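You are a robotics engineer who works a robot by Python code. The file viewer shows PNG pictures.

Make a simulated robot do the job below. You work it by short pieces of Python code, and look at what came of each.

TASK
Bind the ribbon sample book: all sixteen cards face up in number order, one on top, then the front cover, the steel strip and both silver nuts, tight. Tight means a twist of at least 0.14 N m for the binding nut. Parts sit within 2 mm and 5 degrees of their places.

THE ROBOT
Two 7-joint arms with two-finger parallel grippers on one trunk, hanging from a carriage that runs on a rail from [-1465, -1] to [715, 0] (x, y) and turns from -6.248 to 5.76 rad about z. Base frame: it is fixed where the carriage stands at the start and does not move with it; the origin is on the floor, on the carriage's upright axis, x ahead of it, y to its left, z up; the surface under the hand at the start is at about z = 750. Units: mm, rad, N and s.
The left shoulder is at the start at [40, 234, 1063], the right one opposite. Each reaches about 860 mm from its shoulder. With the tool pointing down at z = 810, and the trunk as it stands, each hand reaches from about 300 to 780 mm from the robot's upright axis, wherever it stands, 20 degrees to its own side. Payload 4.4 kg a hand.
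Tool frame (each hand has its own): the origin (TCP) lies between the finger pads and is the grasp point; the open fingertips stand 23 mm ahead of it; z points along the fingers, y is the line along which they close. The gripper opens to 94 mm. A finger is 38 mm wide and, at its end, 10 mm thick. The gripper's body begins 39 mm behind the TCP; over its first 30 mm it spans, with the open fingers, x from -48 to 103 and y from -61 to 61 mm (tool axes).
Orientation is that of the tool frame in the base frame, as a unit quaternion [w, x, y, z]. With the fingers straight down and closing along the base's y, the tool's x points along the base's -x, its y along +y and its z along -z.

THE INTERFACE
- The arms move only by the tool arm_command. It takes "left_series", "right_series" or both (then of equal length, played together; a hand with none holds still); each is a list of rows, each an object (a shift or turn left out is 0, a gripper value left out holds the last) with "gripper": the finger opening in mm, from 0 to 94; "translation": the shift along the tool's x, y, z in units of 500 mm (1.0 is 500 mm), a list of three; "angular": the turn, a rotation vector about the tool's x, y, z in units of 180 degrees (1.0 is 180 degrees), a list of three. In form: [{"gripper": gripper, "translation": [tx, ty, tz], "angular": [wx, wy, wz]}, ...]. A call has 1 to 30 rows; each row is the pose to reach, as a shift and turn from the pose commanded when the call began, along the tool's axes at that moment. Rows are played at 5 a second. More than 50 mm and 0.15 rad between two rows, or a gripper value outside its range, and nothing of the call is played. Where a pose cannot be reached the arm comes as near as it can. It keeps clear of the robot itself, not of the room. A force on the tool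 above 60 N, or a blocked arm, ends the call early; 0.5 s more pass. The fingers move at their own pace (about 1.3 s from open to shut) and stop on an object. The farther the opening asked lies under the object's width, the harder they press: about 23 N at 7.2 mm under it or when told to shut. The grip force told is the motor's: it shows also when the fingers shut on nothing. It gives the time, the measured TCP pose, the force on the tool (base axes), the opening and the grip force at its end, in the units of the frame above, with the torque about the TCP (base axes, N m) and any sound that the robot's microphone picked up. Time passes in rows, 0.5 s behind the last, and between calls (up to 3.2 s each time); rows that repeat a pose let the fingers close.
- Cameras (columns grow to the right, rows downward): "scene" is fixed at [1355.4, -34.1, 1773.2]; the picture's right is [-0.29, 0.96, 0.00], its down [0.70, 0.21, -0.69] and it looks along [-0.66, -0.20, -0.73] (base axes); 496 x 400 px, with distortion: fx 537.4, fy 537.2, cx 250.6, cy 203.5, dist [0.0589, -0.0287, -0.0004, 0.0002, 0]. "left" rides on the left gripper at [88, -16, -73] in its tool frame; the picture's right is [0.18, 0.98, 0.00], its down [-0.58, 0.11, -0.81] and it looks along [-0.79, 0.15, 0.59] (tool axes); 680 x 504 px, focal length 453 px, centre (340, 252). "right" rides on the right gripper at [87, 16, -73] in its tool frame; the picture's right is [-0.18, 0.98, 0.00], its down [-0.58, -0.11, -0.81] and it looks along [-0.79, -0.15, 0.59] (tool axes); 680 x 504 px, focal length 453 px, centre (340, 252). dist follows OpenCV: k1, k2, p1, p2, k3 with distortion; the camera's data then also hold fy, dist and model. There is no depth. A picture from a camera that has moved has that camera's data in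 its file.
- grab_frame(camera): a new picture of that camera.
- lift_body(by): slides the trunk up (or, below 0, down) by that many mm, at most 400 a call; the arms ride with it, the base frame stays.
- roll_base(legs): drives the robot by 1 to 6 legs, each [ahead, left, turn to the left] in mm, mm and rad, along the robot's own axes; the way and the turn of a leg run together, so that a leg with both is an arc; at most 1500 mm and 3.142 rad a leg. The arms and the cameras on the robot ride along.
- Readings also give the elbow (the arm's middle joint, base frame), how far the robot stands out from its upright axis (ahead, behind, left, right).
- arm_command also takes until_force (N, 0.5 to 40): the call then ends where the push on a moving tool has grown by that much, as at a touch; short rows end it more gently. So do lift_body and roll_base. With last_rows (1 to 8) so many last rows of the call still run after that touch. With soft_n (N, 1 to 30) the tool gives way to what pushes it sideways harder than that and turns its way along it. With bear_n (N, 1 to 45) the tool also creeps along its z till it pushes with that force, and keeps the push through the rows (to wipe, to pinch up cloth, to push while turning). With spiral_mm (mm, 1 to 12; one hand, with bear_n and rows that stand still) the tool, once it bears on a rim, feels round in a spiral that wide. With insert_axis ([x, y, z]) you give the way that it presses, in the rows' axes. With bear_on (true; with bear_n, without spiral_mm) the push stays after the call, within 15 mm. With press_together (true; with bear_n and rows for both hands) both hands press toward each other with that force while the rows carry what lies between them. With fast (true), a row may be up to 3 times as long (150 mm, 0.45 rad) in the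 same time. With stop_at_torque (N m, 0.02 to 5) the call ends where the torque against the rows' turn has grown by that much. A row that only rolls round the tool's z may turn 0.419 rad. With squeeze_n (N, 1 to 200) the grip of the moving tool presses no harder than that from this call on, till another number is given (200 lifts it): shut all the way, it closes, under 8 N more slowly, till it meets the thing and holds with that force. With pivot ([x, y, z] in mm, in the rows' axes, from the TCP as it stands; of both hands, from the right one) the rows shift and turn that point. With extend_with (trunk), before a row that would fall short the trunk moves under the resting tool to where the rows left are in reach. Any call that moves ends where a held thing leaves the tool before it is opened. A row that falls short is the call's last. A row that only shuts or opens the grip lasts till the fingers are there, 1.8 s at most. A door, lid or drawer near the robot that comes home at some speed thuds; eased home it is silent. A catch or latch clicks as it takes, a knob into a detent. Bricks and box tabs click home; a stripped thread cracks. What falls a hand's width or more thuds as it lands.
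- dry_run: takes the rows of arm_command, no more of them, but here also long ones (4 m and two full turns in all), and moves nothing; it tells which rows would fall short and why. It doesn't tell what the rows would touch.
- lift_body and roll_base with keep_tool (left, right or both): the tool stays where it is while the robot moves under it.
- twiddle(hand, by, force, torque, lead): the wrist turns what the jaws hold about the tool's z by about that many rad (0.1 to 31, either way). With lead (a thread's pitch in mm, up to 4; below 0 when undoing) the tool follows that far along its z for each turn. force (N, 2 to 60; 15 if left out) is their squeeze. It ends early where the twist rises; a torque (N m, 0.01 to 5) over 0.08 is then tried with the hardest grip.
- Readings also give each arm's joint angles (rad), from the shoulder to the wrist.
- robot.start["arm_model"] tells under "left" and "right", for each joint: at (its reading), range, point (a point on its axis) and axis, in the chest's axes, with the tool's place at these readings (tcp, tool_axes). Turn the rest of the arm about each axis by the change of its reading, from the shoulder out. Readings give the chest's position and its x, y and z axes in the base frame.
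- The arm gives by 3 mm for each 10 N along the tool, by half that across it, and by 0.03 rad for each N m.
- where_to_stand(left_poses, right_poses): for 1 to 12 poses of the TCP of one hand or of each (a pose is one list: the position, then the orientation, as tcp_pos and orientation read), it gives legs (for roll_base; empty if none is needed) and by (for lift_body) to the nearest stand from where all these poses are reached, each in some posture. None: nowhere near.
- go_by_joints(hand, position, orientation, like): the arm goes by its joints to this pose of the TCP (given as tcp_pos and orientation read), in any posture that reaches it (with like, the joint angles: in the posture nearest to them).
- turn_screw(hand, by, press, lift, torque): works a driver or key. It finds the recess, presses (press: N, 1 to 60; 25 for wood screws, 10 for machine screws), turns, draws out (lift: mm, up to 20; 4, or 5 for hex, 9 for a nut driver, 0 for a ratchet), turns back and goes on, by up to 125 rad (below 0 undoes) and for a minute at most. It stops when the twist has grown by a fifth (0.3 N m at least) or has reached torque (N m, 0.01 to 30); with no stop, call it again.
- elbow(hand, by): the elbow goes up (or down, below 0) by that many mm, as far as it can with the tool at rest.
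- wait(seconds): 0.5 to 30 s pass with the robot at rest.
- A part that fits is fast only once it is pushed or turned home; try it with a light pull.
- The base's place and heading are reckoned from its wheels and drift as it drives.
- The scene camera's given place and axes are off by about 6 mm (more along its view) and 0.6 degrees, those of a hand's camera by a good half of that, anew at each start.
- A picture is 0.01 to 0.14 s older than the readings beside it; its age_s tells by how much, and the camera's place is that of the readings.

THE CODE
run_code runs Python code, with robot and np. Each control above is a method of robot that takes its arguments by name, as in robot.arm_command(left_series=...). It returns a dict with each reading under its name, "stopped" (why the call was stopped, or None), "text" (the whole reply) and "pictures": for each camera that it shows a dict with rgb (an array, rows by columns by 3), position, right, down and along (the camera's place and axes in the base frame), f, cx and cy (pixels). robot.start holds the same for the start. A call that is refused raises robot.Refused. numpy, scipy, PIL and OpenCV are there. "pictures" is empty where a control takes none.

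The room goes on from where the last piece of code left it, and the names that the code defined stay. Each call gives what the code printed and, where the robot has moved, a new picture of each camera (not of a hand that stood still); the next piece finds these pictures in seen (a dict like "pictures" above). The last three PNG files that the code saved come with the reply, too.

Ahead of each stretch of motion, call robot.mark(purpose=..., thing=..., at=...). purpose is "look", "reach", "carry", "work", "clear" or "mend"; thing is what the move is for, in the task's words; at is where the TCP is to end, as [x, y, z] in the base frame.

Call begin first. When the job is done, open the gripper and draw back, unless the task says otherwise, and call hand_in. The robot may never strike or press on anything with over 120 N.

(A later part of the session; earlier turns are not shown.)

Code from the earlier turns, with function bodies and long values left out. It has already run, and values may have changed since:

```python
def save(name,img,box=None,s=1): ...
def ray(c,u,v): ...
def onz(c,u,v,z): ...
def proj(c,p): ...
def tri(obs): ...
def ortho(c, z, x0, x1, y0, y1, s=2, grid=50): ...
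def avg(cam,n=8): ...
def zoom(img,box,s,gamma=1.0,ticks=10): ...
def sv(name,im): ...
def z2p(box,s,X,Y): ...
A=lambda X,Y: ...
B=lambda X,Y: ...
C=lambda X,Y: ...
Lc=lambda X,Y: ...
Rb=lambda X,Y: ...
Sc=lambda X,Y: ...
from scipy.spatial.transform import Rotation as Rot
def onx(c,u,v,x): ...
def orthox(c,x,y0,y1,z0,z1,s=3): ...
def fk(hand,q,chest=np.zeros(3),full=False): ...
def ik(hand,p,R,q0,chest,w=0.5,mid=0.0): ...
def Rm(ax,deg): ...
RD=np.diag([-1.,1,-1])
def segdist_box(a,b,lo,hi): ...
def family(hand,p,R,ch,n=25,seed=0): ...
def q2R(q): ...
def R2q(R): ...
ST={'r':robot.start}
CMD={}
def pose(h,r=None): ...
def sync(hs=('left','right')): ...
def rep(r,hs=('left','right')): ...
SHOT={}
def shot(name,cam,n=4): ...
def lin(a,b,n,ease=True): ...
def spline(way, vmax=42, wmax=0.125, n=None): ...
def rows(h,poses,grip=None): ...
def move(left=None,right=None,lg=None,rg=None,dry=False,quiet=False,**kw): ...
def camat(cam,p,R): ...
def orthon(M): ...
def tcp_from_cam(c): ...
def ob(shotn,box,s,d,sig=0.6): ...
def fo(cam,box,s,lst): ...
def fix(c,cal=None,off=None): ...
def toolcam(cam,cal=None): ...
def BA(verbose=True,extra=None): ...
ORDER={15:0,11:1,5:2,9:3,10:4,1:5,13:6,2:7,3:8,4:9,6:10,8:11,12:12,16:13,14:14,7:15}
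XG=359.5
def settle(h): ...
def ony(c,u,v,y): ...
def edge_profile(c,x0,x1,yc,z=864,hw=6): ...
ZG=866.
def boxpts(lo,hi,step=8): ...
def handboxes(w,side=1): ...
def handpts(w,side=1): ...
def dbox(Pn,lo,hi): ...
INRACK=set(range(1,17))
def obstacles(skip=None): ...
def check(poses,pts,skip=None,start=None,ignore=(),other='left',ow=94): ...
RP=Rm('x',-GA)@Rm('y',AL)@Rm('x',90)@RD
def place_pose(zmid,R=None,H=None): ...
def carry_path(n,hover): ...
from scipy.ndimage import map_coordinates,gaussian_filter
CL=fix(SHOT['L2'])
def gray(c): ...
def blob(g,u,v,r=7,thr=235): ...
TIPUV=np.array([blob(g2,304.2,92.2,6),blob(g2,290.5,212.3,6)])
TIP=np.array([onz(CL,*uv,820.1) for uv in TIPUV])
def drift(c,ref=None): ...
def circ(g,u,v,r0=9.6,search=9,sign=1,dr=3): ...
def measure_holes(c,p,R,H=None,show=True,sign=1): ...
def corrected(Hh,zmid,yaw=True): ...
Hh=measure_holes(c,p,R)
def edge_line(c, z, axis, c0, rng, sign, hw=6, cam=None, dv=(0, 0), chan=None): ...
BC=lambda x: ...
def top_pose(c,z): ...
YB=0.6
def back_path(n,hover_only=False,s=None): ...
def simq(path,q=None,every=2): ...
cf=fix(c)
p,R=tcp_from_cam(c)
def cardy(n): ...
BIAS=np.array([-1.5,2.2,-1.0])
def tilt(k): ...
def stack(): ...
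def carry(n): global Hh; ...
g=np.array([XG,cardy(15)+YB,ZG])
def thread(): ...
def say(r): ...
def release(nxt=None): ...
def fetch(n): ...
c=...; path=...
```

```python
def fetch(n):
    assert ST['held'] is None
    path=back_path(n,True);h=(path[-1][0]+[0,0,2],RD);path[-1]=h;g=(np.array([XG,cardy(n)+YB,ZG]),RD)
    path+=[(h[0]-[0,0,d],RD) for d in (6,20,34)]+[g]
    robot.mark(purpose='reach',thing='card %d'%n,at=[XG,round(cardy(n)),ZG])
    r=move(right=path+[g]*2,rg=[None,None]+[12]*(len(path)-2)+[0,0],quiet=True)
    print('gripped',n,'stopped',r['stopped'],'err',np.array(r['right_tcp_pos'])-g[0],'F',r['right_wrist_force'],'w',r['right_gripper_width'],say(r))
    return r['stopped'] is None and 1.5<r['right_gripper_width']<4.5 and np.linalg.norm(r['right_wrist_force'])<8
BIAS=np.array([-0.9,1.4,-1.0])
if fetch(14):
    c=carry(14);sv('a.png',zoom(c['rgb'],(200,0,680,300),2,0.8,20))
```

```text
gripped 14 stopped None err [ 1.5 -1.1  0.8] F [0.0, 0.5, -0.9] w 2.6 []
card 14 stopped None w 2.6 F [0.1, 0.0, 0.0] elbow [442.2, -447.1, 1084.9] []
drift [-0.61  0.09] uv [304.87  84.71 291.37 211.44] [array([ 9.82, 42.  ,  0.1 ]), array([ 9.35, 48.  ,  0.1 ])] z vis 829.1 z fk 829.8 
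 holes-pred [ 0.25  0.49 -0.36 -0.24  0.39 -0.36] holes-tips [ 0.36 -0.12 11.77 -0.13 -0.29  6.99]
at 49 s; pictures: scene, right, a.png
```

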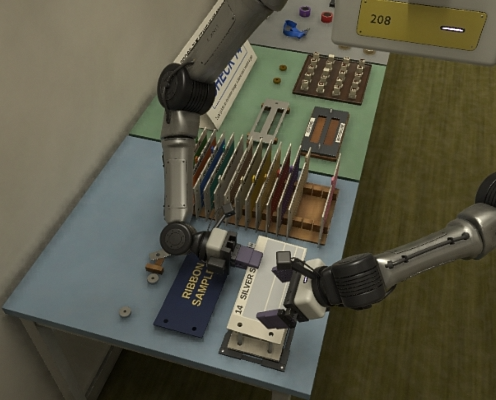

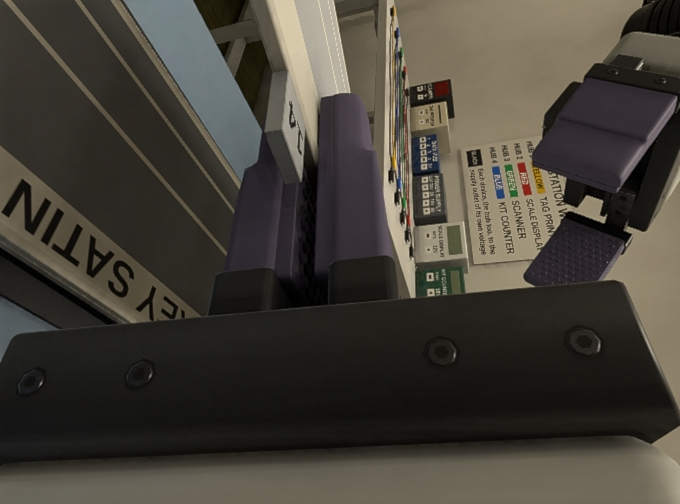

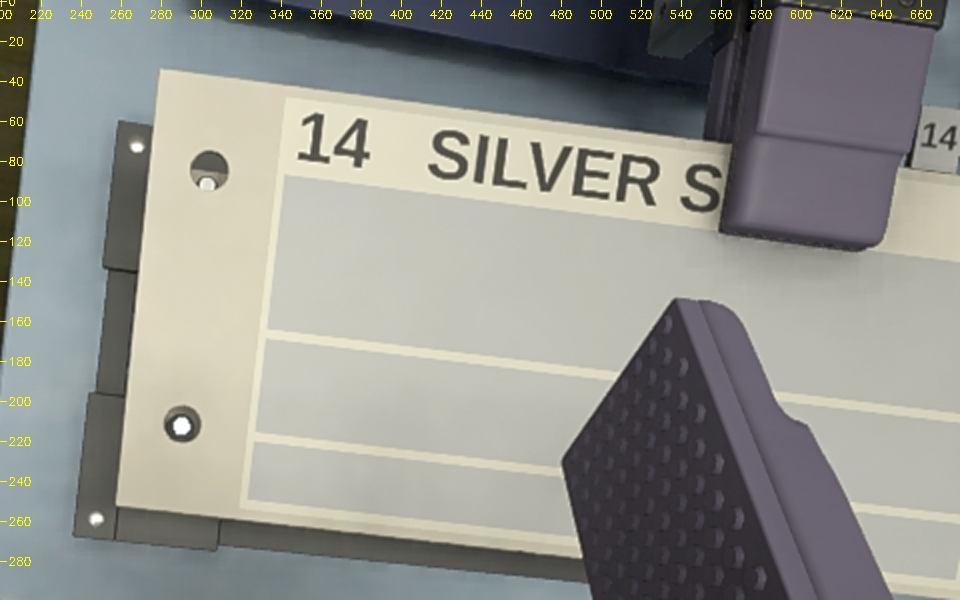

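```python
def cycle(nxt):
    if not thread(): return
    c1,wd=release();ims=[zoom(c1['rgb'],(220,20,680,290),1.6,0.8,0)]
    if abs(wd-110)<1.0 and nxt and fetch(nxt):
        c=carry(nxt);ims.append(zoom(c['rgb'],(220,20,680,290),1.6,0.8,0))
    sv('a.png',np.hstack(ims))
cycle(13)
```

```text
threaded 14 stopped None p [676.4, -227.1, 821.4] F [0.3, -1.9, -0.5] T [-0.04, 0.03, -0.11] w 2.6
released 14 w 70.0 stopped None F [-0.5, 0.4, -0.6] []
top part: long edge off by (holes, middle, far end) [ 0.63 -1.59 -4.13] end edge 0.16
width at stack height (110 if seated) 109.94
gripped 13 stopped None err [ 1.1 -0.9 -0.4] F [-0.3, 0.7, 0.2] w 2.9 []
card 13 stopped None w 2.7 F [0.7, 0.0, -0.6] elbow [445.8, -450.9, 1087.1] []
drift [-0.34 -0.27] uv [303.96  82.74 289.55 210.27] [array([ 9.87, 47.  ,  0.1 ]), array([ 9.49, 48.  ,  0.11])] z vis 830.7 z fk 832.4 
 holes-pred [ 1.92 -0.7  -0.88  1.79 -0.95 -0.88] holes-tips [ 0.97 -0.36 13.74  0.92 -0.66  9.14]
at 62 s; pictures: scene, a.png
```

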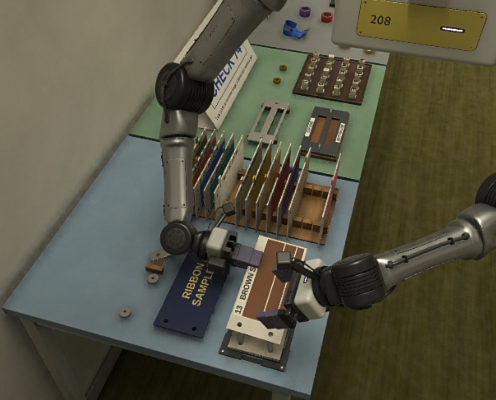

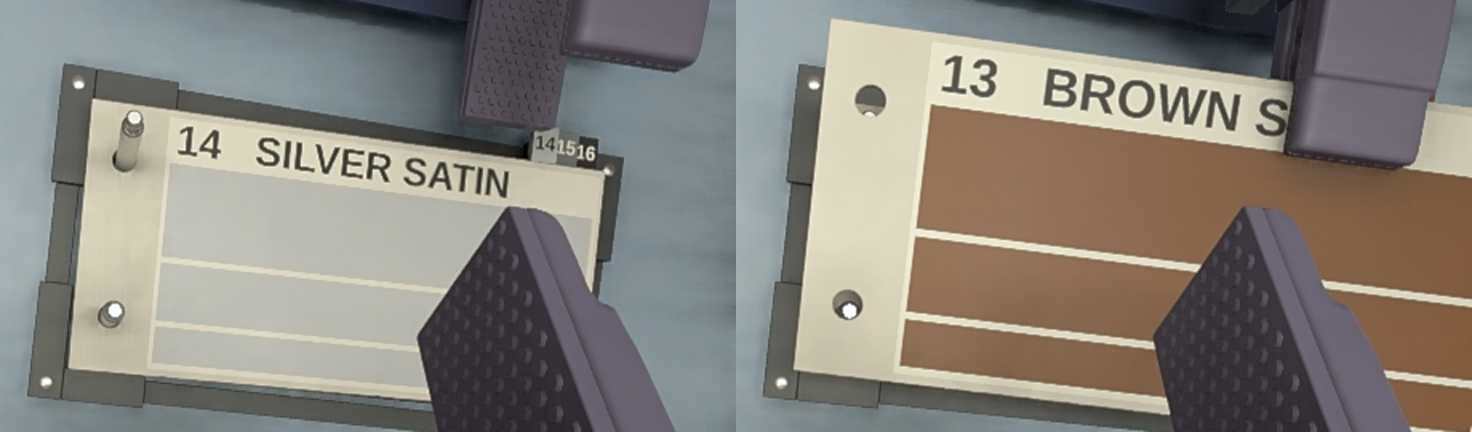

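```python
cycle(12)
```

```text
t 64.2 stopped: stopped in row 6 (right hand): the force on the tool changed by as much as was asked; the commanded pose now lies on the row's line, as far along as the tool got
  right p [ 677.4 -228.1  832.2] F [-0.9  0.1 -0.2] T [ 0.1  -0.21  0.07] w 2.7 gf 22.7 elb [ 453. -434. 1078.] q [ 0.16  0.62 -0.8   1.04  2.47 -1.32 -0.65]
  > right joints allow a turn about the tool's z of: [3.84, -2.443]
  > stopped in row 6 (right hand): the force on the tool changed by as much as was asked; the commanded pose now lies on the row's line, as far along as the tool got
threaded 13 stopped stopped in row 6 (right hand): the force on the tool changed by as much as was asked; the commanded pose now lies on the row's line, as far along as the tool got p [677.4, -228.1, 832.2] F [-0.9, 0.1, -0.2] T [0.1, -0.21, 0.07] w 2.7
at 64 s; pictures: scene, right
```

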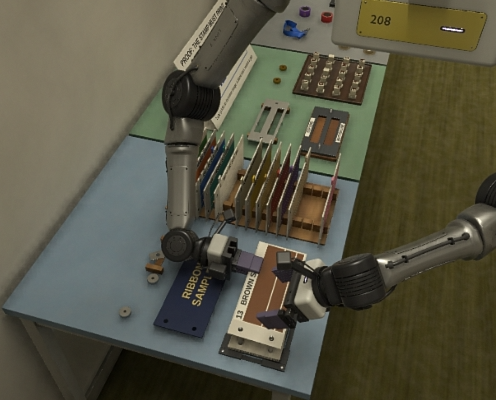

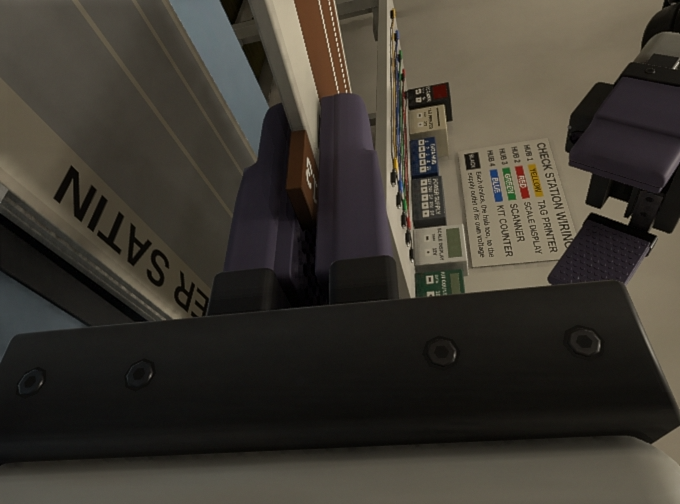

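```python
c=shot('X13','left',4);p,R=settle('right');print(p,np.degrees(Rot.from_matrix(R@RP.T).as_rotvec()))
Hx=measure_holes(c,p,R)
sv('a.png',np.hstack([zoom(c['rgb'],(280,70,330,120),12,0.8),zoom(c['rgb'],(266,190,316,240),12,0.8)]))
```

```text
[ 676.34 -228.82  832.73] [ 0.31 -1.07  0.34]
drift [ 0.05 -0.31] uv [300.42  96.04 287.63 215.46] [array([ 9.27, 48.  ,  0.09]), array([ 9.05, 47.  ,  0.1 ])] z vis 815.4 z fk 816.2 
 holes-pred [ 1.98 -0.44 -0.42  1.82 -0.55 -0.42] holes-tips [ 1.65  1.56 -2.25  1.26  1.42 -6.38]
at 64 s; pictures: a.png
```

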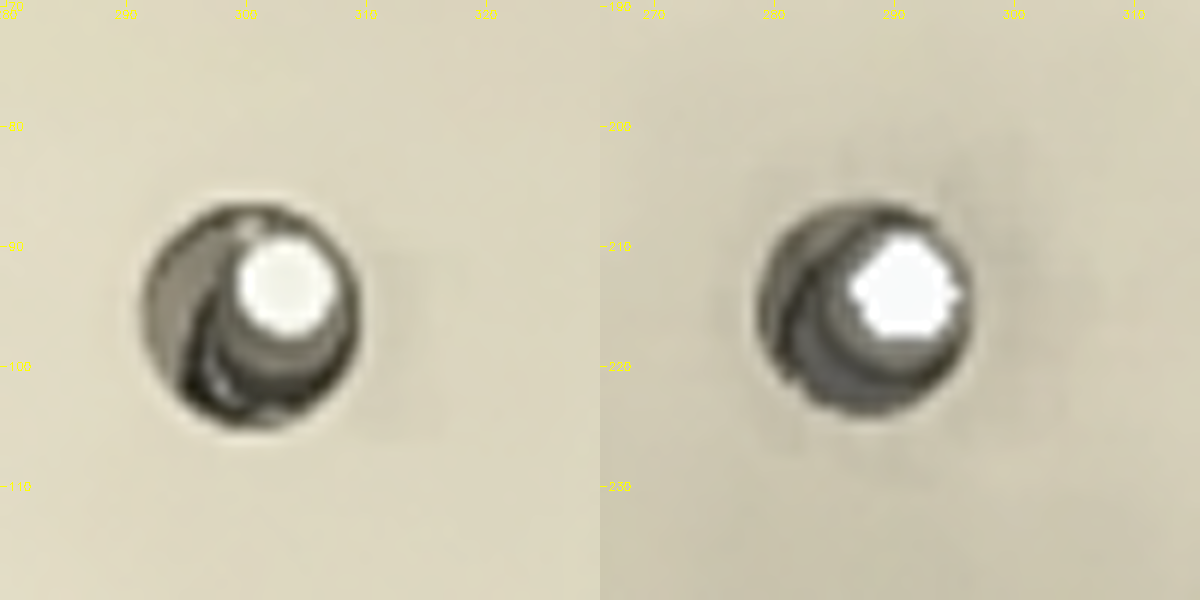

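```python
print('earlier card 16, threaded:');_=measure_holes(SHOT['H16c'],np.array([676.2,-228.4,820.6]),RP)
robot.mark(purpose='mend',thing='card 13',at=[675,-229,833])
t=corrected(Hx,Hx[:,2].mean()+1.0,False)
r=move(right=[(CMD['right'][0]+[0,0,1],CMD['right'][1]),t,t],quiet=True);print(r['right_wrist_force'],r['right_wrist_torque'])
c=shot('X13b','left',3);p,R=settle('right');print(p,np.degrees(Rot.from_matrix(R@RP.T).as_rotvec()))
Hh=measure_holes(c,p,R)
sv('a.png',np.hstack([zoom(c['rgb'],(280,70,330,120),8,0.8),zoom(c['rgb'],(266,190,316,240),8,0.8)]))
```

```text
earlier card 16, threaded:
drift [ 0.06 -0.36] uv [303.26 102.96 290.74 215.28] [array([ 8.76, 45.  ,  0.15]), array([ 8.55, 48.  ,  0.09])] z vis 800.2 z fk 801.0 
 holes-pred [-0.05 -0.88 -0.4  -0.28 -0.98 -0.4 ] holes-tips [ -0.68   0.57 -17.29  -0.84   0.43 -21.75]
[0.1, 1.0, -0.9] [0.01, 0.0, 0.08]
[ 676.45 -229.51  831.36] [-0.11 -0.1   0.01]
drift [ 0.53 -0.87] uv [302.96  96.06 289.8  213.47] [array([ 9.06, 48.  ,  0.12]), array([ 8.85, 48.  ,  0.1 ])] z vis 811.2 z fk 811.9 
 holes-pred [ 0.56 -0.22 -0.35  0.38 -0.31 -0.35] holes-tips [  0.21   0.13  -6.27   0.09  -0.02 -10.85]
at 65 s; pictures: scene, a.png
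```

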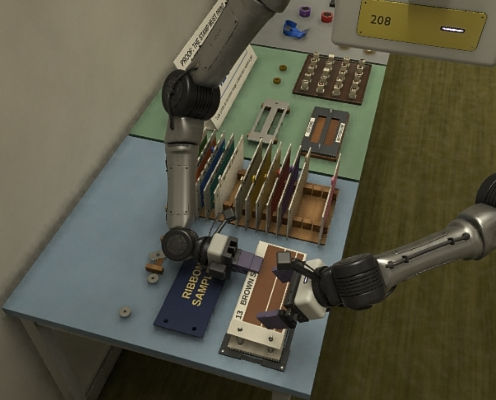

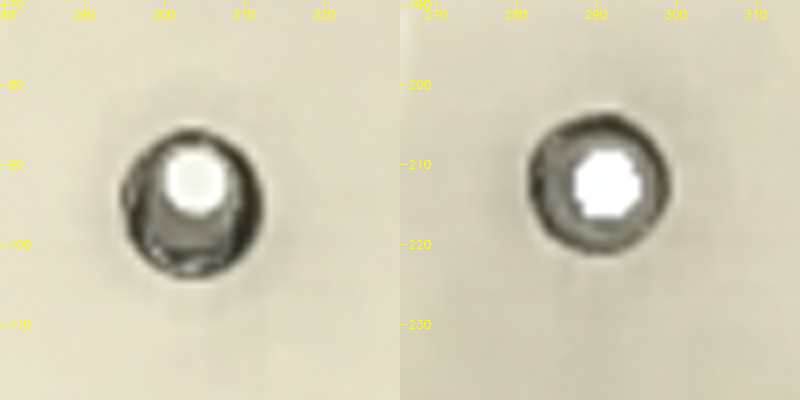

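```python
def thread(stage1=True):
    global Hh
    n=ST['held'];k=16-n;top=753+3.0*k
    robot.mark(purpose='carry',thing='card %d'%n,at=[676,-229,820])
    zf=max(801.5,top+(8.0 if k<13 else 7.0 if k<14 else 6.5))
    assert np.abs(Hh-TIP)[:,:2].max()<5
    if stage1:
        z0=Hh[:,2].mean();a=corrected(Hh,z0-2);b=corrected(Hh,818.5);b=(b[0]+[0,-0.5,0],b[1])
        r=move(right=[a]+lin(a,b,2,False),until_force=4,quiet=True)
        if r['stopped']: return False
        c=shot('M%d'%n,'left',3);p,R=settle('right');Hh=measure_holes(c,(p+pose('right')[0])/2,R,show=False)
        print('on stubs',(Hh-TIP).ravel())
        if np.abs(Hh-TIP)[:,:2].max()>2.5: return False
    z0=Hh[:,2].mean();a=corrected(Hh,z0-1);b=corrected(Hh,zf)
    r=move(right=[a]+lin(a,b,4,False),until_force=5,quiet=True)
    print('threaded',n,'stopped',r['stopped'],'p',r['right_tcp_pos'],'F',r['right_wrist_force'],'T',r['right_wrist_torque'],'w',r['right_gripper_width'])
    return r['stopped'] is None and np.linalg.norm(r['right_wrist_force'])<4 and abs(r['right_wrist_torque'][1])<0.15
def cycle(nxt,stage1=True):
    if not thread(stage1): print('HALT');return
    c1,wd=release();ims=[zoom(c1['rgb'],(220,20,680,290),1.6,0.8,0)]
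    if abs(wd-110)<1.0 and nxt and fetch(nxt):
        c=carry(nxt);ims.append(zoom(c['rgb'],(220,20,680,290),1.6,0.8,0))
    sv('a.png',np.hstack(ims))
cycle(12,False)
```

```text
threaded 13 stopped None p [674.4, -228.7, 821.4] F [-0.4, 0.0, -0.3] T [-0.03, 0.01, 0.0] w 2.6
released 13 w 70.0 stopped None F [0.7, -0.6, -0.1] []
top part: long edge off by (holes, middle, far end) [-1.38 -3.59 -6.13] end edge -0.27
width at stack height (110 if seated) 110.21
gripped 12 stopped None err [ 0.3 -0.3  5.6] F [0.3, 0.5, 0.0] w 2.5 []
card 12 stopped None w 2.5 F [0.5, 0.2, 0.1] elbow [443.1, -448.6, 1083.3] []
drift [-0.11 -0.44] uv [307.18  92.01 290.2  215.65] [array([ 9.52, 48.  ,  0.11]), array([ 9.22, 44.  ,  0.11])] z vis 824.9 z fk 827.0 
 holes-pred [ 1.    1.75 -1.06  1.95  1.45 -1.06] holes-tips [-1.32  2.14  8.12  0.13  1.79  3.56]
at 78 s; pictures: scene, right, a.png
```

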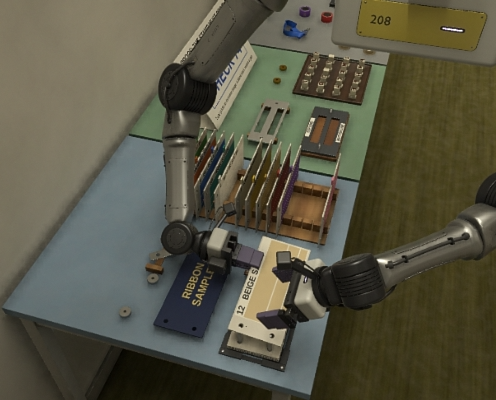

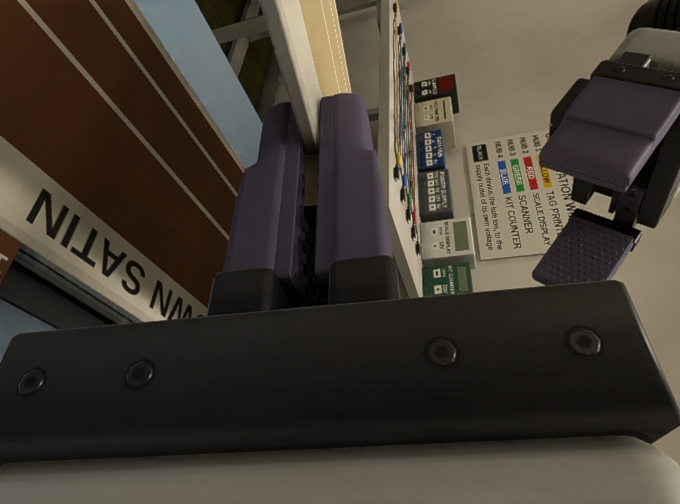

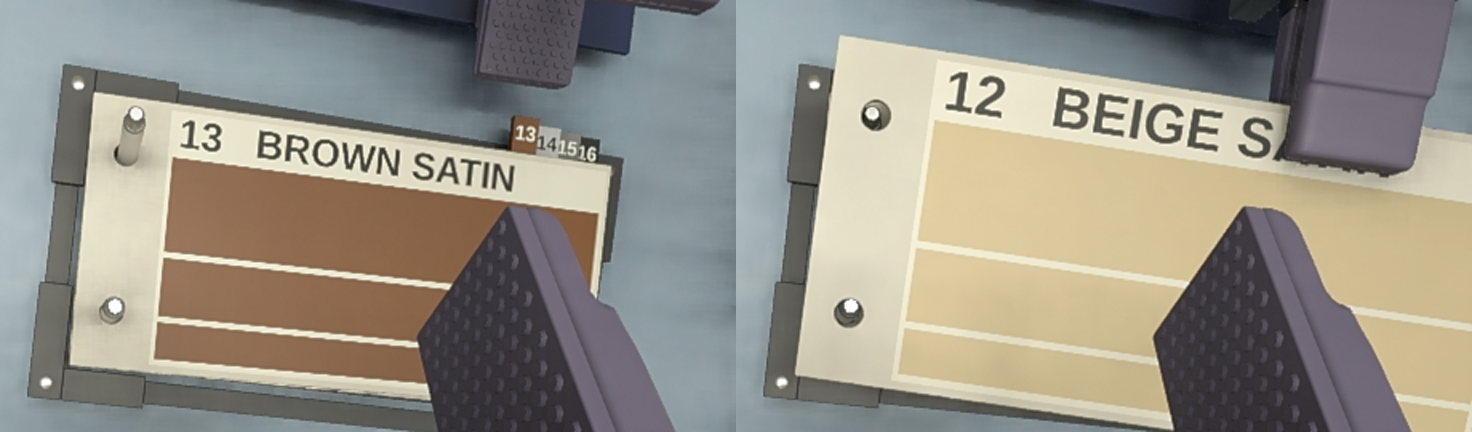

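```python
def meas(h):
    p1,R1=pose(h);p2,R2=settle(h)
    return (p1+p2)/2,Rot.from_matrix([R1,R2]).mean().as_matrix()
p,R=meas('right');print(p,p-CMD['right'][0],np.degrees(Rot.from_matrix(R@CMD['right'][1].T).as_rotvec()))
TYP=(np.array([1.3,-1.15,1.3]),Rot.from_rotvec(np.radians([0.25,-0.08,-0.02])).as_matrix())
def resync():
    p,R=meas('right');CMD['right']=(p-TYP[0],TYP[1].T@R)
resync();print(CMD['right'][0],np.degrees(Rot.from_matrix(CMD['right'][1]@RP.T).as_rotvec()))
print(corrected(Hh,801.5)[0],check([corrected(Hh,801.5)],handpts(3),None,CMD['right']))
```

```text
[ 674.61 -228.25  849.01] [-1.51  0.37  0.39] [-0.05  0.84 -0.54]
[ 673.31 -227.1   847.71] [-0.3   0.92 -0.52]
[ 675.2  -232.53  823.27] {'cover': (8.9, 0), 'table': (25.7, 0), 'jig': (37.7, 0), 'posts': (114.9, 0), 'rackbase': (98.2, 0), 'cards': (43.1, 0), 'left': (110.9, 0)}
at 78 s; pictures: none, as the robot has not moved
```

```python
_thread=thread
def thread(stage1=True):
    global Hh
    n=ST['held'];k=16-n;top=753+3.0*k
    robot.mark(purpose='carry',thing='card %d'%n,at=[676,-229,820])
    zf=max(801.5,top+(8.0 if k<13 else 7.0 if k<14 else 6.5))
    assert np.abs(Hh-TIP)[:,:2].max()<5
    if stage1:
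        z0=Hh[:,2].mean();a=corrected(Hh,max(z0-2,min(z0,827)));b=corrected(Hh,818.5);b=(b[0]+[0,-0.5,0],b[1])
        r=move(right=[a]+lin(a,b,2,False),until_force=4,quiet=True)
        if r['stopped']: return False
        c=shot('M%d'%n,'left',3);p,R=meas('right');Hh=measure_holes(c,p,R,show=False)
        print('on stubs',(Hh-TIP).ravel())
        if np.abs(Hh-TIP)[:,:2].max()>2.5: return False
    z0=Hh[:,2].mean();a=corrected(Hh,z0-1);b=corrected(Hh,zf)
    r=move(right=[a]+lin(a,b,4,False),until_force=5,quiet=True)
    print('threaded',n,'stopped',r['stopped'],'p',r['right_tcp_pos'],'F',r['right_wrist_force'],'T',r['right_wrist_torque'],'w',r['right_gripper_width'])
    return r['stopped'] is None and np.linalg.norm(r['right_wrist_force'])<4 and abs(r['right_wrist_torque'][1])<0.15
def cmderr():
    p,R=meas('right');e=p-CMD['right'][0];a=np.degrees(Rot.from_matrix(R@CMD['right'][1].T).as_rotvec());print('  meas-cmd',e,a);return e,a
cycle(11);cmderr()
```

```text
on stubs [ 1.18  0.33 -0.04  0.96 -0.02 -4.63]
threaded 12 stopped None p [674.6, -235.2, 824.5] F [1.0, 0.4, -0.9] T [0.06, -0.05, 0.01] w 2.5
released 12 w 70.0 stopped None F [0.2, -0.1, -0.7] []
top part: long edge off by (holes, middle, far end) [-1.8  -3.85 -6.21] end edge -0.39
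width at stack height (110 if seated) 110.31
gripped 11 stopped None err [ 3.6  -2.05 -0.1 ] F [-0.7, 1.6, 0.3] w 2.9 []
card 11 stopped None w 2.9 F [-0.2, 0.3, -1.6] elbow [447.5, -445.3, 1082.0] []
drift [-0.31 -0.43] uv [310.57  82.74 296.54 208.74] [array([ 9.71, 43.  ,  0.11]), array([ 9.33, 42.  ,  0.08])] z vis 828.3 z fk 829.5 
 holes-pred [-1.43 -2.39 -0.58 -1.36 -2.55 -0.58] holes-tips [-2.39 -1.83 10.96 -2.63 -2.02  6.59]
  meas-cmd [-0.08 -1.56  0.63] [0.06 0.14 0.35]
at 92 s; pictures: scene, a.png
```

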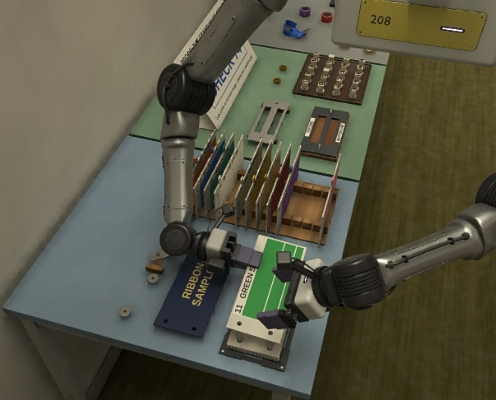

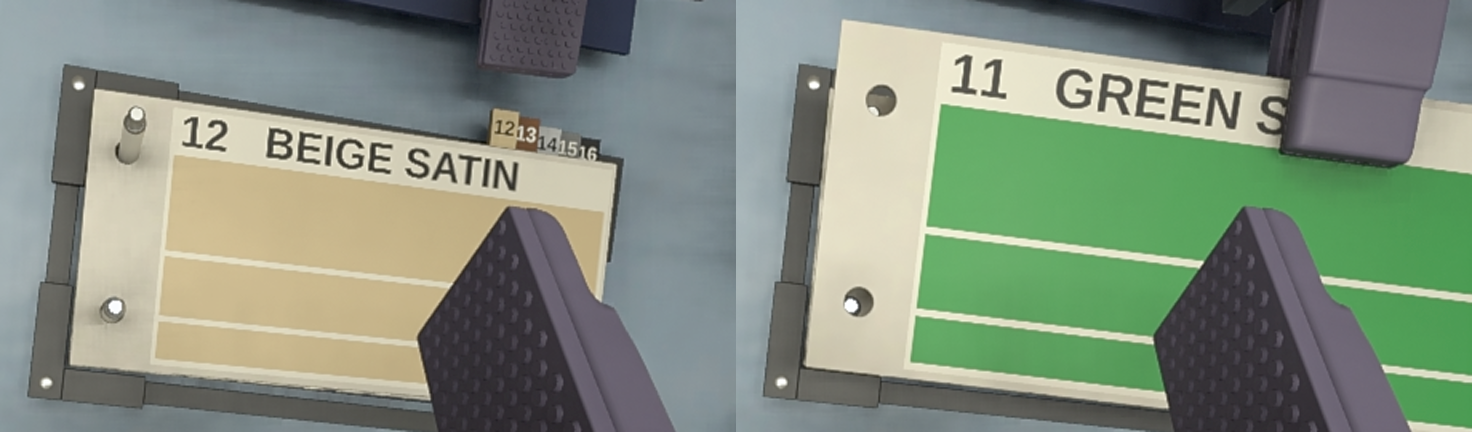

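```python
def top_height(c,z):
    dv=drift(c)
    for it in range(2):
        a=edge_line(c,z,0,841,np.arange(-226,-208,1.5),-1,4,dv=dv);b=edge_line(c,z,0,611,np.arange(-230,-214,1.5),1,5,dv=dv)
        L=a(-220)-b(-220);z=CL['position'][2]-(CL['position'][2]-z)*230/L
    return z
for n in (16,15,14,13,12):
    c=SHOT['H16e' if n==16 else 'D%d'%n];z=top_height(c,753+3*(17-n));print(n,round(z,2));top_pose(c,z)
c=SHOT['L2'];a=edge_line(c,753,0,841,np.arange(-190,-160,3),1,3);b=edge_line(c,753,0,611,np.arange(-226,-214,1.5),-1,3);print(a(-174),b(-220))
```

```text
16 755.65
top part: long edge off by (holes, middle, far end) [-0.85 -2.82 -5.08] end edge -0.2
15 758.95
top part: long edge off by (holes, middle, far end) [-0.67 -2.53 -4.67] end edge 0.09
14 762.2
top part: long edge off by (holes, middle, far end) [ 0.68 -1.52 -4.06] end edge 0.16
13 765.32
top part: long edge off by (holes, middle, far end) [-1.26 -3.49 -6.05] end edge -0.28
12 768.48
top part: long edge off by (holes, middle, far end) [-1.62 -3.69 -6.06] end edge -0.39
841.1257406439396 610.6400118617491
at 92 s; pictures: none, as the robot has not moved
```

```python
def topz(k): return 752.6+3.2*k
def blend(h='right',gp=0.6,ga=0.5):
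    p,R=meas(h);p0,R0_=CMD[h];rv=Rot.from_matrix(R@R0_.T).as_rotvec()
    CMD[h]=(p0+gp*(p-p0),Rot.from_rotvec(ga*rv).as_matrix()@R0_);return p-p0,np.degrees(rv)
def thread(stage1=True):
    global Hh
    n=ST['held'];k=16-n;top=topz(k)
    robot.mark(purpose='carry',thing='card %d'%n,at=[676,-229,820])
    zf=max(801.5,top+(8.0 if k<13 else 7.0 if k<14 else 6.5))
    assert np.abs(Hh-TIP)[:,:2].max()<5
    if stage1:
        z0=Hh[:,2].mean();a=corrected(Hh,max(z0-2,min(z0,827)));b=corrected(Hh,818.5);b=(b[0]+[-0.3,-0.5,0],b[1])
        r=move(right=[a]+lin(a,b,2,False),until_force=4,quiet=True)
        if r['stopped']: return False
        c=shot('M%d'%n,'left',3);p,R=meas('right');Hh=measure_holes(c,p,R,show=False)
        print('on stubs',(Hh-TIP).ravel())
        if np.abs(Hh-TIP)[:,:2].max()>2.5: return False
    z0=Hh[:,2].mean();a=corrected(Hh,z0-1);b=corrected(Hh,zf)
    r=move(right=[a]+lin(a,b,4,False),until_force=5,quiet=True)
    print('threaded',n,'stopped',r['stopped'],'p',r['right_tcp_pos'],'F',r['right_wrist_force'],'T',r['right_wrist_torque'],'w',r['right_gripper_width'])
    return r['stopped'] is None and np.linalg.norm(r['right_wrist_force'])<4 and abs(r['right_wrist_torque'][1])<0.15
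def release():
    n=ST['held'];k=16-n;top=topz(k);t=CMD['right'];zt=meas('right')[0][2]
    w=float(np.clip(2*(zt-13-3-top),12,70));back=46 if 9<=n<=13 else 32
    robot.mark(purpose='clear',thing='card %d'%n,at=(t[0]+[0,-back,3]).round().tolist())
    e=(t[0]+[0,-back,3],t[1])
    r=move(right=[t]+lin(t,e,3),rg=w,quiet=True);ST['held']=None
    print('released',n,'w',r['right_gripper_width'],'stopped',r['stopped'],'F',r['right_wrist_force'],say(r))
    c=shot('D%d'%n,'left',3);z=top_height(c,topz(k+1));top_pose(c,topz(k+1));print('top z',round(z,1),'expected',round(topz(k+1),1),'meas-cmd',*blend())
    return c,z-topz(k+1)
def cycle(nxt,stage1=True):
    if not thread(stage1): print('HALT');return
    c1,dz=release();ims=[zoom(c1['rgb'],(220,20,680,290),1.6,0.8,0)]
    if abs(dz)<1.5 and nxt and fetch(nxt):
        print('  grip meas-cmd',*blend(gp=0.3,ga=0.3))
        c=carry(nxt);ims.append(zoom(c['rgb'],(220,20,680,290),1.6,0.8,0));print('  hover meas-cmd',*blend(gp=0.3,ga=0.3))
    sv('a.png',np.hstack(ims))
blend();BIAS=np.array([0,0.3,0]);YB=0.
cycle(10)
```

```text
on stubs [ 1.36 -2.53  0.05  1.55 -2.66 -4.31]
HALT
at 93 s; pictures: scene, right
```

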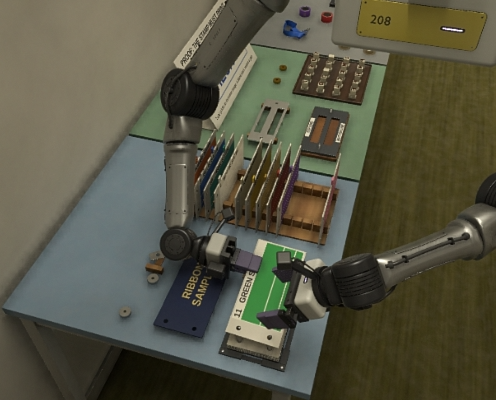

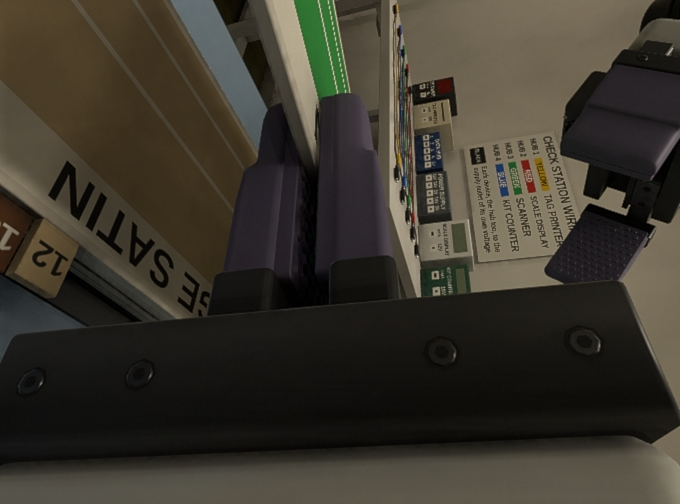

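```python
print(ST['r']['text'])
c=shot('M11b','left',3);p,R=meas('right');cmderr()
_=measure_holes(SHOT['M11'],p,R);Hh=measure_holes(c,p,R)
sv('a.png',np.vstack([np.hstack([zoom(k['rgb'],(280,70,330,120),8,0.8),zoom(k['rgb'],(266,190,316,240),8,0.8)]) for k in(SHOT['M11'],c)]))
```

```text
clock: 93.2
left_tcp_pos: [810.0, -134.0, 946.2]
left_orientation: [-0.309, -0.634, 0.638, -0.31]
left_wrist_force: [0.1, -0.1, -0.3]
left_wrist_torque: [0.0, -0.03, -0.01]
left_gripper_width: 93.8
left_gripper_force: 0.1
left_joint angles: [0.545, 0.056, -0.955, 1.265, 1.166, -0.925, 2.18]
left_elbow: [587.8, 229.6, 1072.5]
right_tcp_pos: [678.9, -229.1, 837.3]
right_orientation: [-0.036, 0.039, 0.73, 0.681]
right_wrist_force: [-0.9, -0.3, -0.8]
right_wrist_torque: [-0.04, 0.05, 0.0]
right_gripper_width: 2.9
right_gripper_force: 23.2
right_joint angles: [0.155, 0.632, -0.785, 1.061, 2.471, -1.306, -0.614]
right_elbow: [452.0, -438.3, 1078.4]
right joints allow a turn about the tool's z of: [3.665, -2.443]
trunk travel left (down, up): [-524.0, 246.0]
robot x, y, heading: [336.9, -3.0, 0.006]
stands out: [532.0, 94.0, 310.0, 518.0]
chest position: [339.3, 0.8, 1387.0]
chest axes: [[1.0, 0.0063, -0.0001], [-0.0063, 1.0, 0.0001], [0.0001, -0.0001, 1.0]]
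  meas-cmd [ 1.11 -2.19 -0.53] [ 0.05  0.02 -0.02]
drift [-0.   -0.89] uv [302.07  87.06 288.03 207.72] [array([ 9.33, 48.  ,  0.1 ]), array([ 9.03, 46.  ,  0.11])] z vis 817.6 z fk 818.3 
 holes-pred [-1.   -2.48 -0.35 -0.94 -2.57 -0.35] holes-tips [ 1.36 -2.53  0.05  1.55 -2.66 -4.31]
drift [-0.   -0.89] uv [302.07  87.06 288.03 207.72] [array([ 9.33, 48.  ,  0.11]), array([ 9.03, 46.  ,  0.11])] z vis 817.6 z fk 818.3 
 holes-pred [-1.   -2.48 -0.35 -0.94 -2.57 -0.35] holes-tips [ 1.36 -2.53  0.06  1.55 -2.66 -4.31]
at 93 s; pictures: a.png
```

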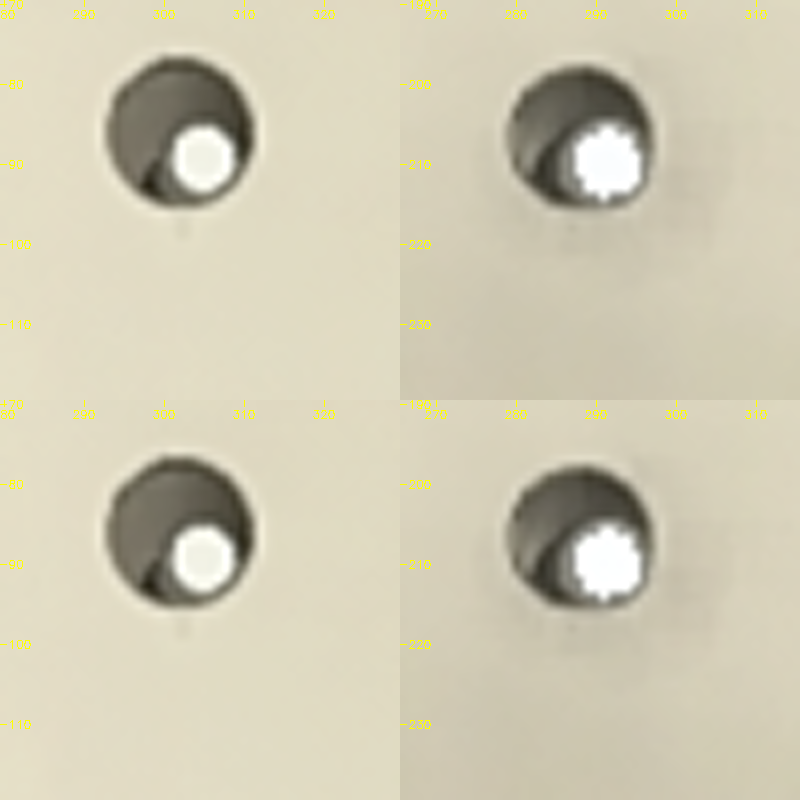

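```python
def tips(c,guess=None):
    g=gray(c);out=[]
    for uv in (TIPUV if guess is None else guess):
        u,v=uv
        for it in range(4): u,v=blob(g,u,v,6.5,238)
        out.append((u,v))
    return np.array(out)
for nm in ['L2','H16b','H16c','H16e','D15','H14','D14','X13','X13b','D13','M12','D12','M11']:
    c=SHOT[nm];g=gray(c)
    try: print(nm,'tips',(tips(c)-TIPUV).ravel(),'drift',drift(c),'screws',blob(g,248.3,259,7,215),blob(g,269,73,7,215))
    except Exception as e: print(nm,e)
```

```text
L2 arrays used as indices must be of integer (or boolean) type
H16b arrays used as indices must be of integer (or boolean) type
H16c arrays used as indices must be of integer (or boolean) type
H16e arrays used as indices must be of integer (or boolean) type
D15 arrays used as indices must be of integer (or boolean) type
H14 arrays used as indices must be of integer (or boolean) type
D14 arrays used as indices must be of integer (or boolean) type
X13 arrays used as indices must be of integer (or boolean) type
X13b arrays used as indices must be of integer (or boolean) type
D13 arrays used as indices must be of integer (or boolean) type
M12 arrays used as indices must be of integer (or boolean) type
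D12 arrays used as indices must be of integer (or boolean) type
M11 arrays used as indices must be of integer (or boolean) type
at 93 s; pictures: none, as the robot has not moved
```

```python
def blob(g,u,v,r=7,thr=235):
    k=int(np.ceil(r));ys,xs=np.mgrid[int(v)-k:int(v)+k+2,int(u)-k:int(u)+k+2];w=np.clip(g[ys,xs]-thr,0,10)*((xs-u)**2+(ys-v)**2<r*r)
    return np.array([(xs*w).sum(),(ys*w).sum()])/w.sum()
for nm in ['L2','H16b','H16c','H16e','D15','H14','D14','X13','X13b','D13','M12','D12','M11']:
    c=SHOT[nm];g=gray(c)
    try: print(nm,'tips',(tips(c)-TIPUV).ravel(),'drift',drift(c),'screws',blob(g,248.3,259,7,215),blob(g,269,73,7,215))
    except Exception as e: print(nm,e)
```

```text
L2 tips [0.05 0.02 0.02 0.02] drift [0. 0.] screws [248.26 258.75] [269.   73.5]
H16b tips [-0.75 -0.15 -0.18 -0.59] drift [-0.07 -0.51] screws [248.11 258.29] [268.81  72.69]
H16c tips [ 0.55 -0.16  0.89 -0.1 ] drift [ 0.06 -0.36] screws [248.33 258.52] [268.96  72.81]
H16e tips [ 0.61 -0.03  1.06 -0.02] drift [ 0.14 -0.  ] screws [248.34 258.69] [268.9  73.4]
D15 tips [ 0.06 -0.12  0.74 -0.29] drift [ 0.21 -0.43] screws [248.35 258.45] [268.95  72.79]
H14 tips [-4.09 -0.31 -0.23  0.  ] drift [-0.61  0.09] screws [247.75 258.93] [267.87  73.28]
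D14 tips [-0.74  2.9   0.78  0.92] drift [ 0.1  -0.71] screws [248.57 258.14] [268.81  72.69]
X13 tips [-1.05  1.7   0.29  1.19] drift [ 0.05 -0.31] screws [248.18 258.35] [269.16  73.04]
X13b tips [-0.02  0.25  0.78 -0.01] drift [ 0.53 -0.87] screws [248.88 257.94] [269.27  72.61]
D13 tips [ 0.52 -0.98  0.88 -1.61] drift [-0.05 -0.35] screws [248.28 258.49] [268.97  72.96]
M12 tips [ 0.64 -2.32  1.28 -1.97] drift [ 0.36 -0.69] screws [248.67 258.16] [269.12  72.75]
D12 tips [-0.59  0.23  1.13 -1.35] drift [ 0.17 -0.2 ] screws [248.73 258.38] [268.84  73.2 ]
M11 tips [ 0.82 -2.78  0.86 -2.79] drift [-0.   -0.89] screws [248.08 257.97] [268.78  72.5 ]
at 93 s; pictures: none, as the robot has not moved
```

```python
def tips(c):
    b=c['rgb'][...,2].astype(float);out=[]
    for u,v in TIPUV:
        k=9;sub=gaussian_filter(b,1.8)[int(v)-5:int(v)+7,int(u)-5:int(u)+7];j,i=np.unravel_index(sub.argmax(),sub.shape);u,v=int(u)-5+i,int(v)-5+j
        top=sub.max()
        for it in range(3): u,v=blob(b,u,v,6.0,top-28)
        out.append((u,v))
    return np.array(out)
for nm in ['L2','H16b','H16c','H16e','D15','D14','X13','X13b','D13','M12','D12','M11']:
    c=SHOT[nm];print(nm,(tips(c)-drift(c)-TIPUV).ravel())
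TIP0=TIP.copy()
def update_tips(c):
    global TIP
    uv=tips(c)-drift(c);T=np.array([onz(CL,*a,820.1) for a in uv])
    if abs(np.linalg.norm(T[0]-T[1])-63.9)<0.6 and np.abs(T-TIP0).max()<2.5: TIP=T
    else: print('tips not trusted',T)
update_tips(SHOT['M11b']);print(TIP-TIP0,(Hh-TIP).ravel())
```

```text
L2 [-0.    0.05 -0.01  0.01]
H16b [-0.09 -0.36 -0.1  -0.06]
H16c [0.72 0.17 0.84 0.26]
H16e [ 0.56 -0.44  0.92 -0.01]
D15 [-0.01  0.03  0.54  0.15]
D14 [-0.59  1.45  0.72  1.63]
X13 [-0.72  1.33  0.27  1.45]
X13b [-0.73  0.67  0.25  0.87]
D13 [ 0.86 -1.39  0.95 -1.25]
M12 [ 0.64 -1.58  0.95 -1.27]
D12 [ 0.86 -1.23  0.94 -1.12]
M11 [ 0.84 -2.    0.89 -1.79]
[[-0.32 -1.1   0.  ]
 [-0.36 -1.    0.  ]] [ 1.68 -1.43  0.06  1.91 -1.66 -4.31]
at 93 s; pictures: none, as the robot has not moved
```

```python
def look_stubs(n,tag='M'):
    global Hh
    c=shot('%s%d'%(tag,n),'left',3);p,R=meas('right');Hh=measure_holes(c,p,R,show=False);update_tips(c)
    print('on stubs',(Hh-TIP).ravel(),'posts moved',(TIP-TIP0)[:,:2].ravel());return np.linalg.norm((Hh-TIP)[:,:2],axis=1).max()
def thread(stage1=True):
    global Hh
    n=ST['held'];k=16-n;top=topz(k)
    robot.mark(purpose='carry',thing='card %d'%n,at=[676,-229,820])
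    zf=max(801.5,top+(8.0 if k<13 else 7.0 if k<14 else 6.5))
    assert np.abs(Hh-TIP)[:,:2].max()<5
    if stage1:
        z0=Hh[:,2].mean();a=corrected(Hh,max(z0-3,min(z0,826.5)));b=corrected(Hh,819.5);b=(b[0]+[-0.5,-0.2,0],b[1])
        r=move(right=[a]+lin(a,b,2,False),until_force=4,quiet=True)
        if r['stopped']: return False
        e=look_stubs(n)
    else: e=np.linalg.norm((Hh-TIP)[:,:2],axis=1).max()
    if e>3.2: return False
    if e>1.5:
        a=corrected(Hh,Hh[:,2].mean()-1.0);r=move(right=[a],quiet=True)
        if look_stubs(n,'N')>1.8: return False
    z0=Hh[:,2].mean();a=corrected(Hh,z0-1);b=corrected(Hh,zf)
    r=move(right=[a]+lin(a,b,4,False),until_force=5,quiet=True)
    print('threaded',n,'stopped',r['stopped'],'p',r['right_tcp_pos'],'F',r['right_wrist_force'],'T',r['right_wrist_torque'],'w',r['right_gripper_width'])
    return r['stopped'] is None and np.linalg.norm(r['right_wrist_force'])<4 and abs(r['right_wrist_torque'][1])<0.15
def cycle(nxt,stage1=True):
    if not thread(stage1): print('HALT');return
    c1,dz=release();update_tips(c1);ims=[zoom(c1['rgb'],(220,20,680,290),1.6,0.8,0)]
    if abs(dz)<1.5 and nxt and fetch(nxt):
        print('  grip meas-cmd',*blend(gp=0.3,ga=0.3))
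        c=carry(nxt);ims.append(zoom(c['rgb'],(220,20,680,290),1.6,0.8,0));print('  hover meas-cmd',*blend(gp=0.3,ga=0.3))
    sv('a.png',np.hstack(ims))
cycle(10,False)
```

```text
on stubs [-1.02 -0.55 -0.44 -0.71 -0.82 -4.91] posts moved [-0.36 -1.05 -0.35 -0.9 ]
threaded 11 stopped None p [678.0, -227.8, 821.7] F [1.1, 0.0, -0.5] T [-0.05, 0.0, 0.03] w 2.9
released 11 w 70.5 stopped None F [-1.4, 0.2, 0.7] []
top part: long edge off by (holes, middle, far end) [-1.37 -4.08 -7.19] end edge -0.33
top z 771.6 expected 771.8 meas-cmd [-0.23 -2.76 -1.09] [-0.07 -0.28 -0.1 ]
gripped 10 stopped None err [ 3.2 -1.1  0.7] F [-0.1, 0.1, 0.9] w 2.9 []
  grip meas-cmd [ 2.74 -0.45  1.05] [0.37 0.03 0.25]
card 10 stopped None w 3.0 F [-0.4, -0.2, -0.5] elbow [447.1, -447.7, 1085.2] []
drift [-0.33 -0.15] uv [303.72  83.49 289.54 209.28] [array([ 9.68, 42.  ,  0.09]), array([ 9.33, 48.  ,  0.11])] z vis 827.4 z fk 828.1 
 holes-pred [-1.09  0.34 -0.37 -1.02  0.23 -0.37] holes-tips [ 1.07 -0.83 10.01  1.26 -1.05  5.32]
  hover meas-cmd [ 1.94 -2.09 -1.63] [-0.16  0.01  0.2 ]
at 107 s; pictures: scene, right, a.png
```

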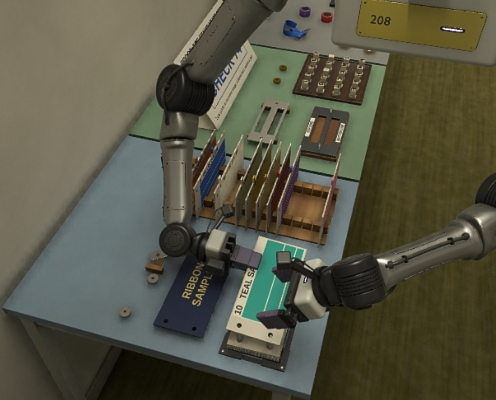

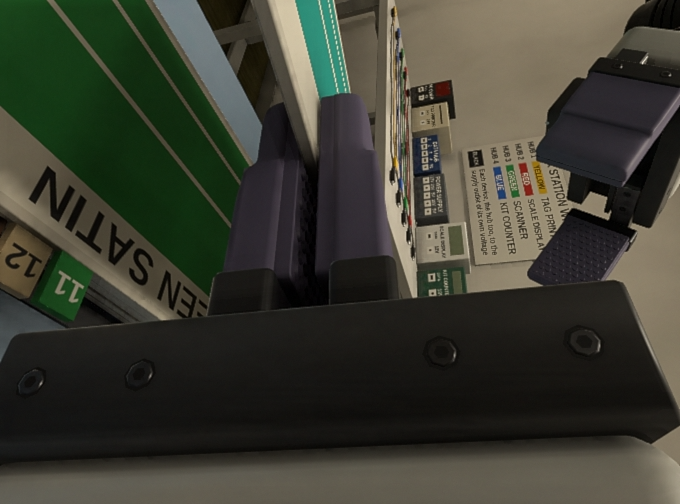

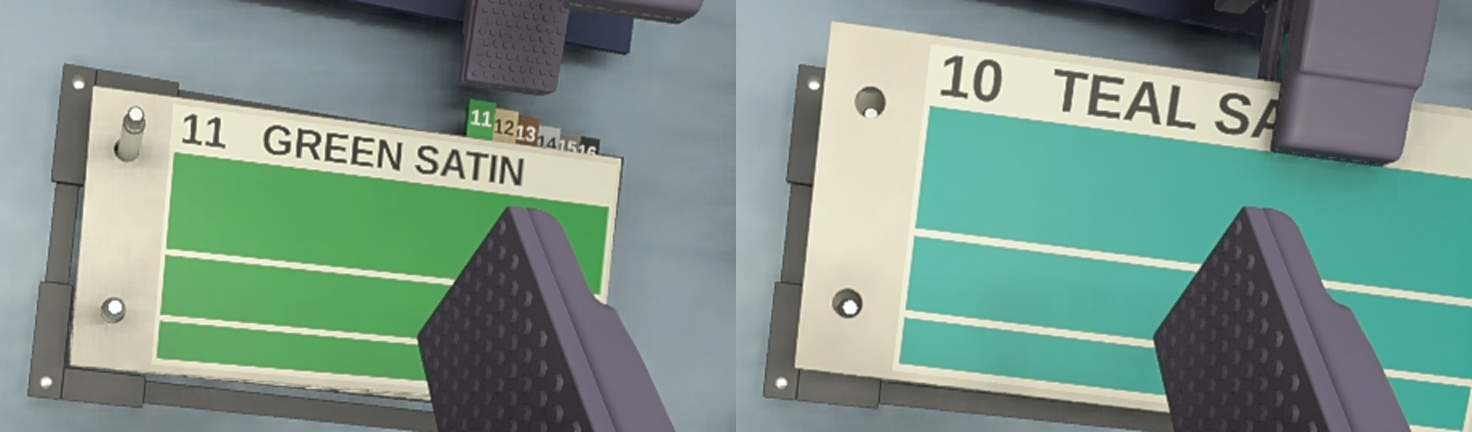

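```python
cycle(9)
```

```text
on stubs [-0.42  0.54  3.72 -0.3   0.19 -0.88] posts moved [-0.16 -0.47 -0.41 -0.36]
threaded 10 stopped None p [677.8, -229.5, 820.3] F [0.7, 0.4, -1.0] T [0.0, 0.01, 0.01] w 3.0
released 10 w 65.9 stopped None F [0.5, -0.7, -0.7] []
top part: long edge off by (holes, middle, far end) [-1.88 -3.15 -4.6 ] end edge -0.4
top z 774.8 expected 775.0 meas-cmd [-1.44  0.69  0.1 ] [ 0.29  0.18 -0.11]
gripped 9 stopped None err [ 0.3   0.85 -0.2 ] F [-0.4, -1.2, 0.7] w 2.7 []
  grip meas-cmd [-0.04  0.57 -0.92] [0.02 0.22 0.  ]
card 9 stopped None w 2.7 F [1.7, 0.1, -0.9] elbow [448.1, -445.5, 1083.1] []
drift [-0.13 -0.58] uv [299.41  84.97 284.94 210.95] [array([ 9.75, 43.  ,  0.1 ]), array([ 9.32, 41.  ,  0.09])] z vis 827.6 z fk 828.9 
 holes-pred [ 0.82 -1.18 -0.65  0.85 -1.36 -0.65] holes-tips [ 3.13  0.47 10.51  3.51  0.21  5.84]
  hover meas-cmd [ 2.01  1.21 -0.87] [-0.24 -0.03  0.06]
at 122 s; pictures: scene, a.png
```

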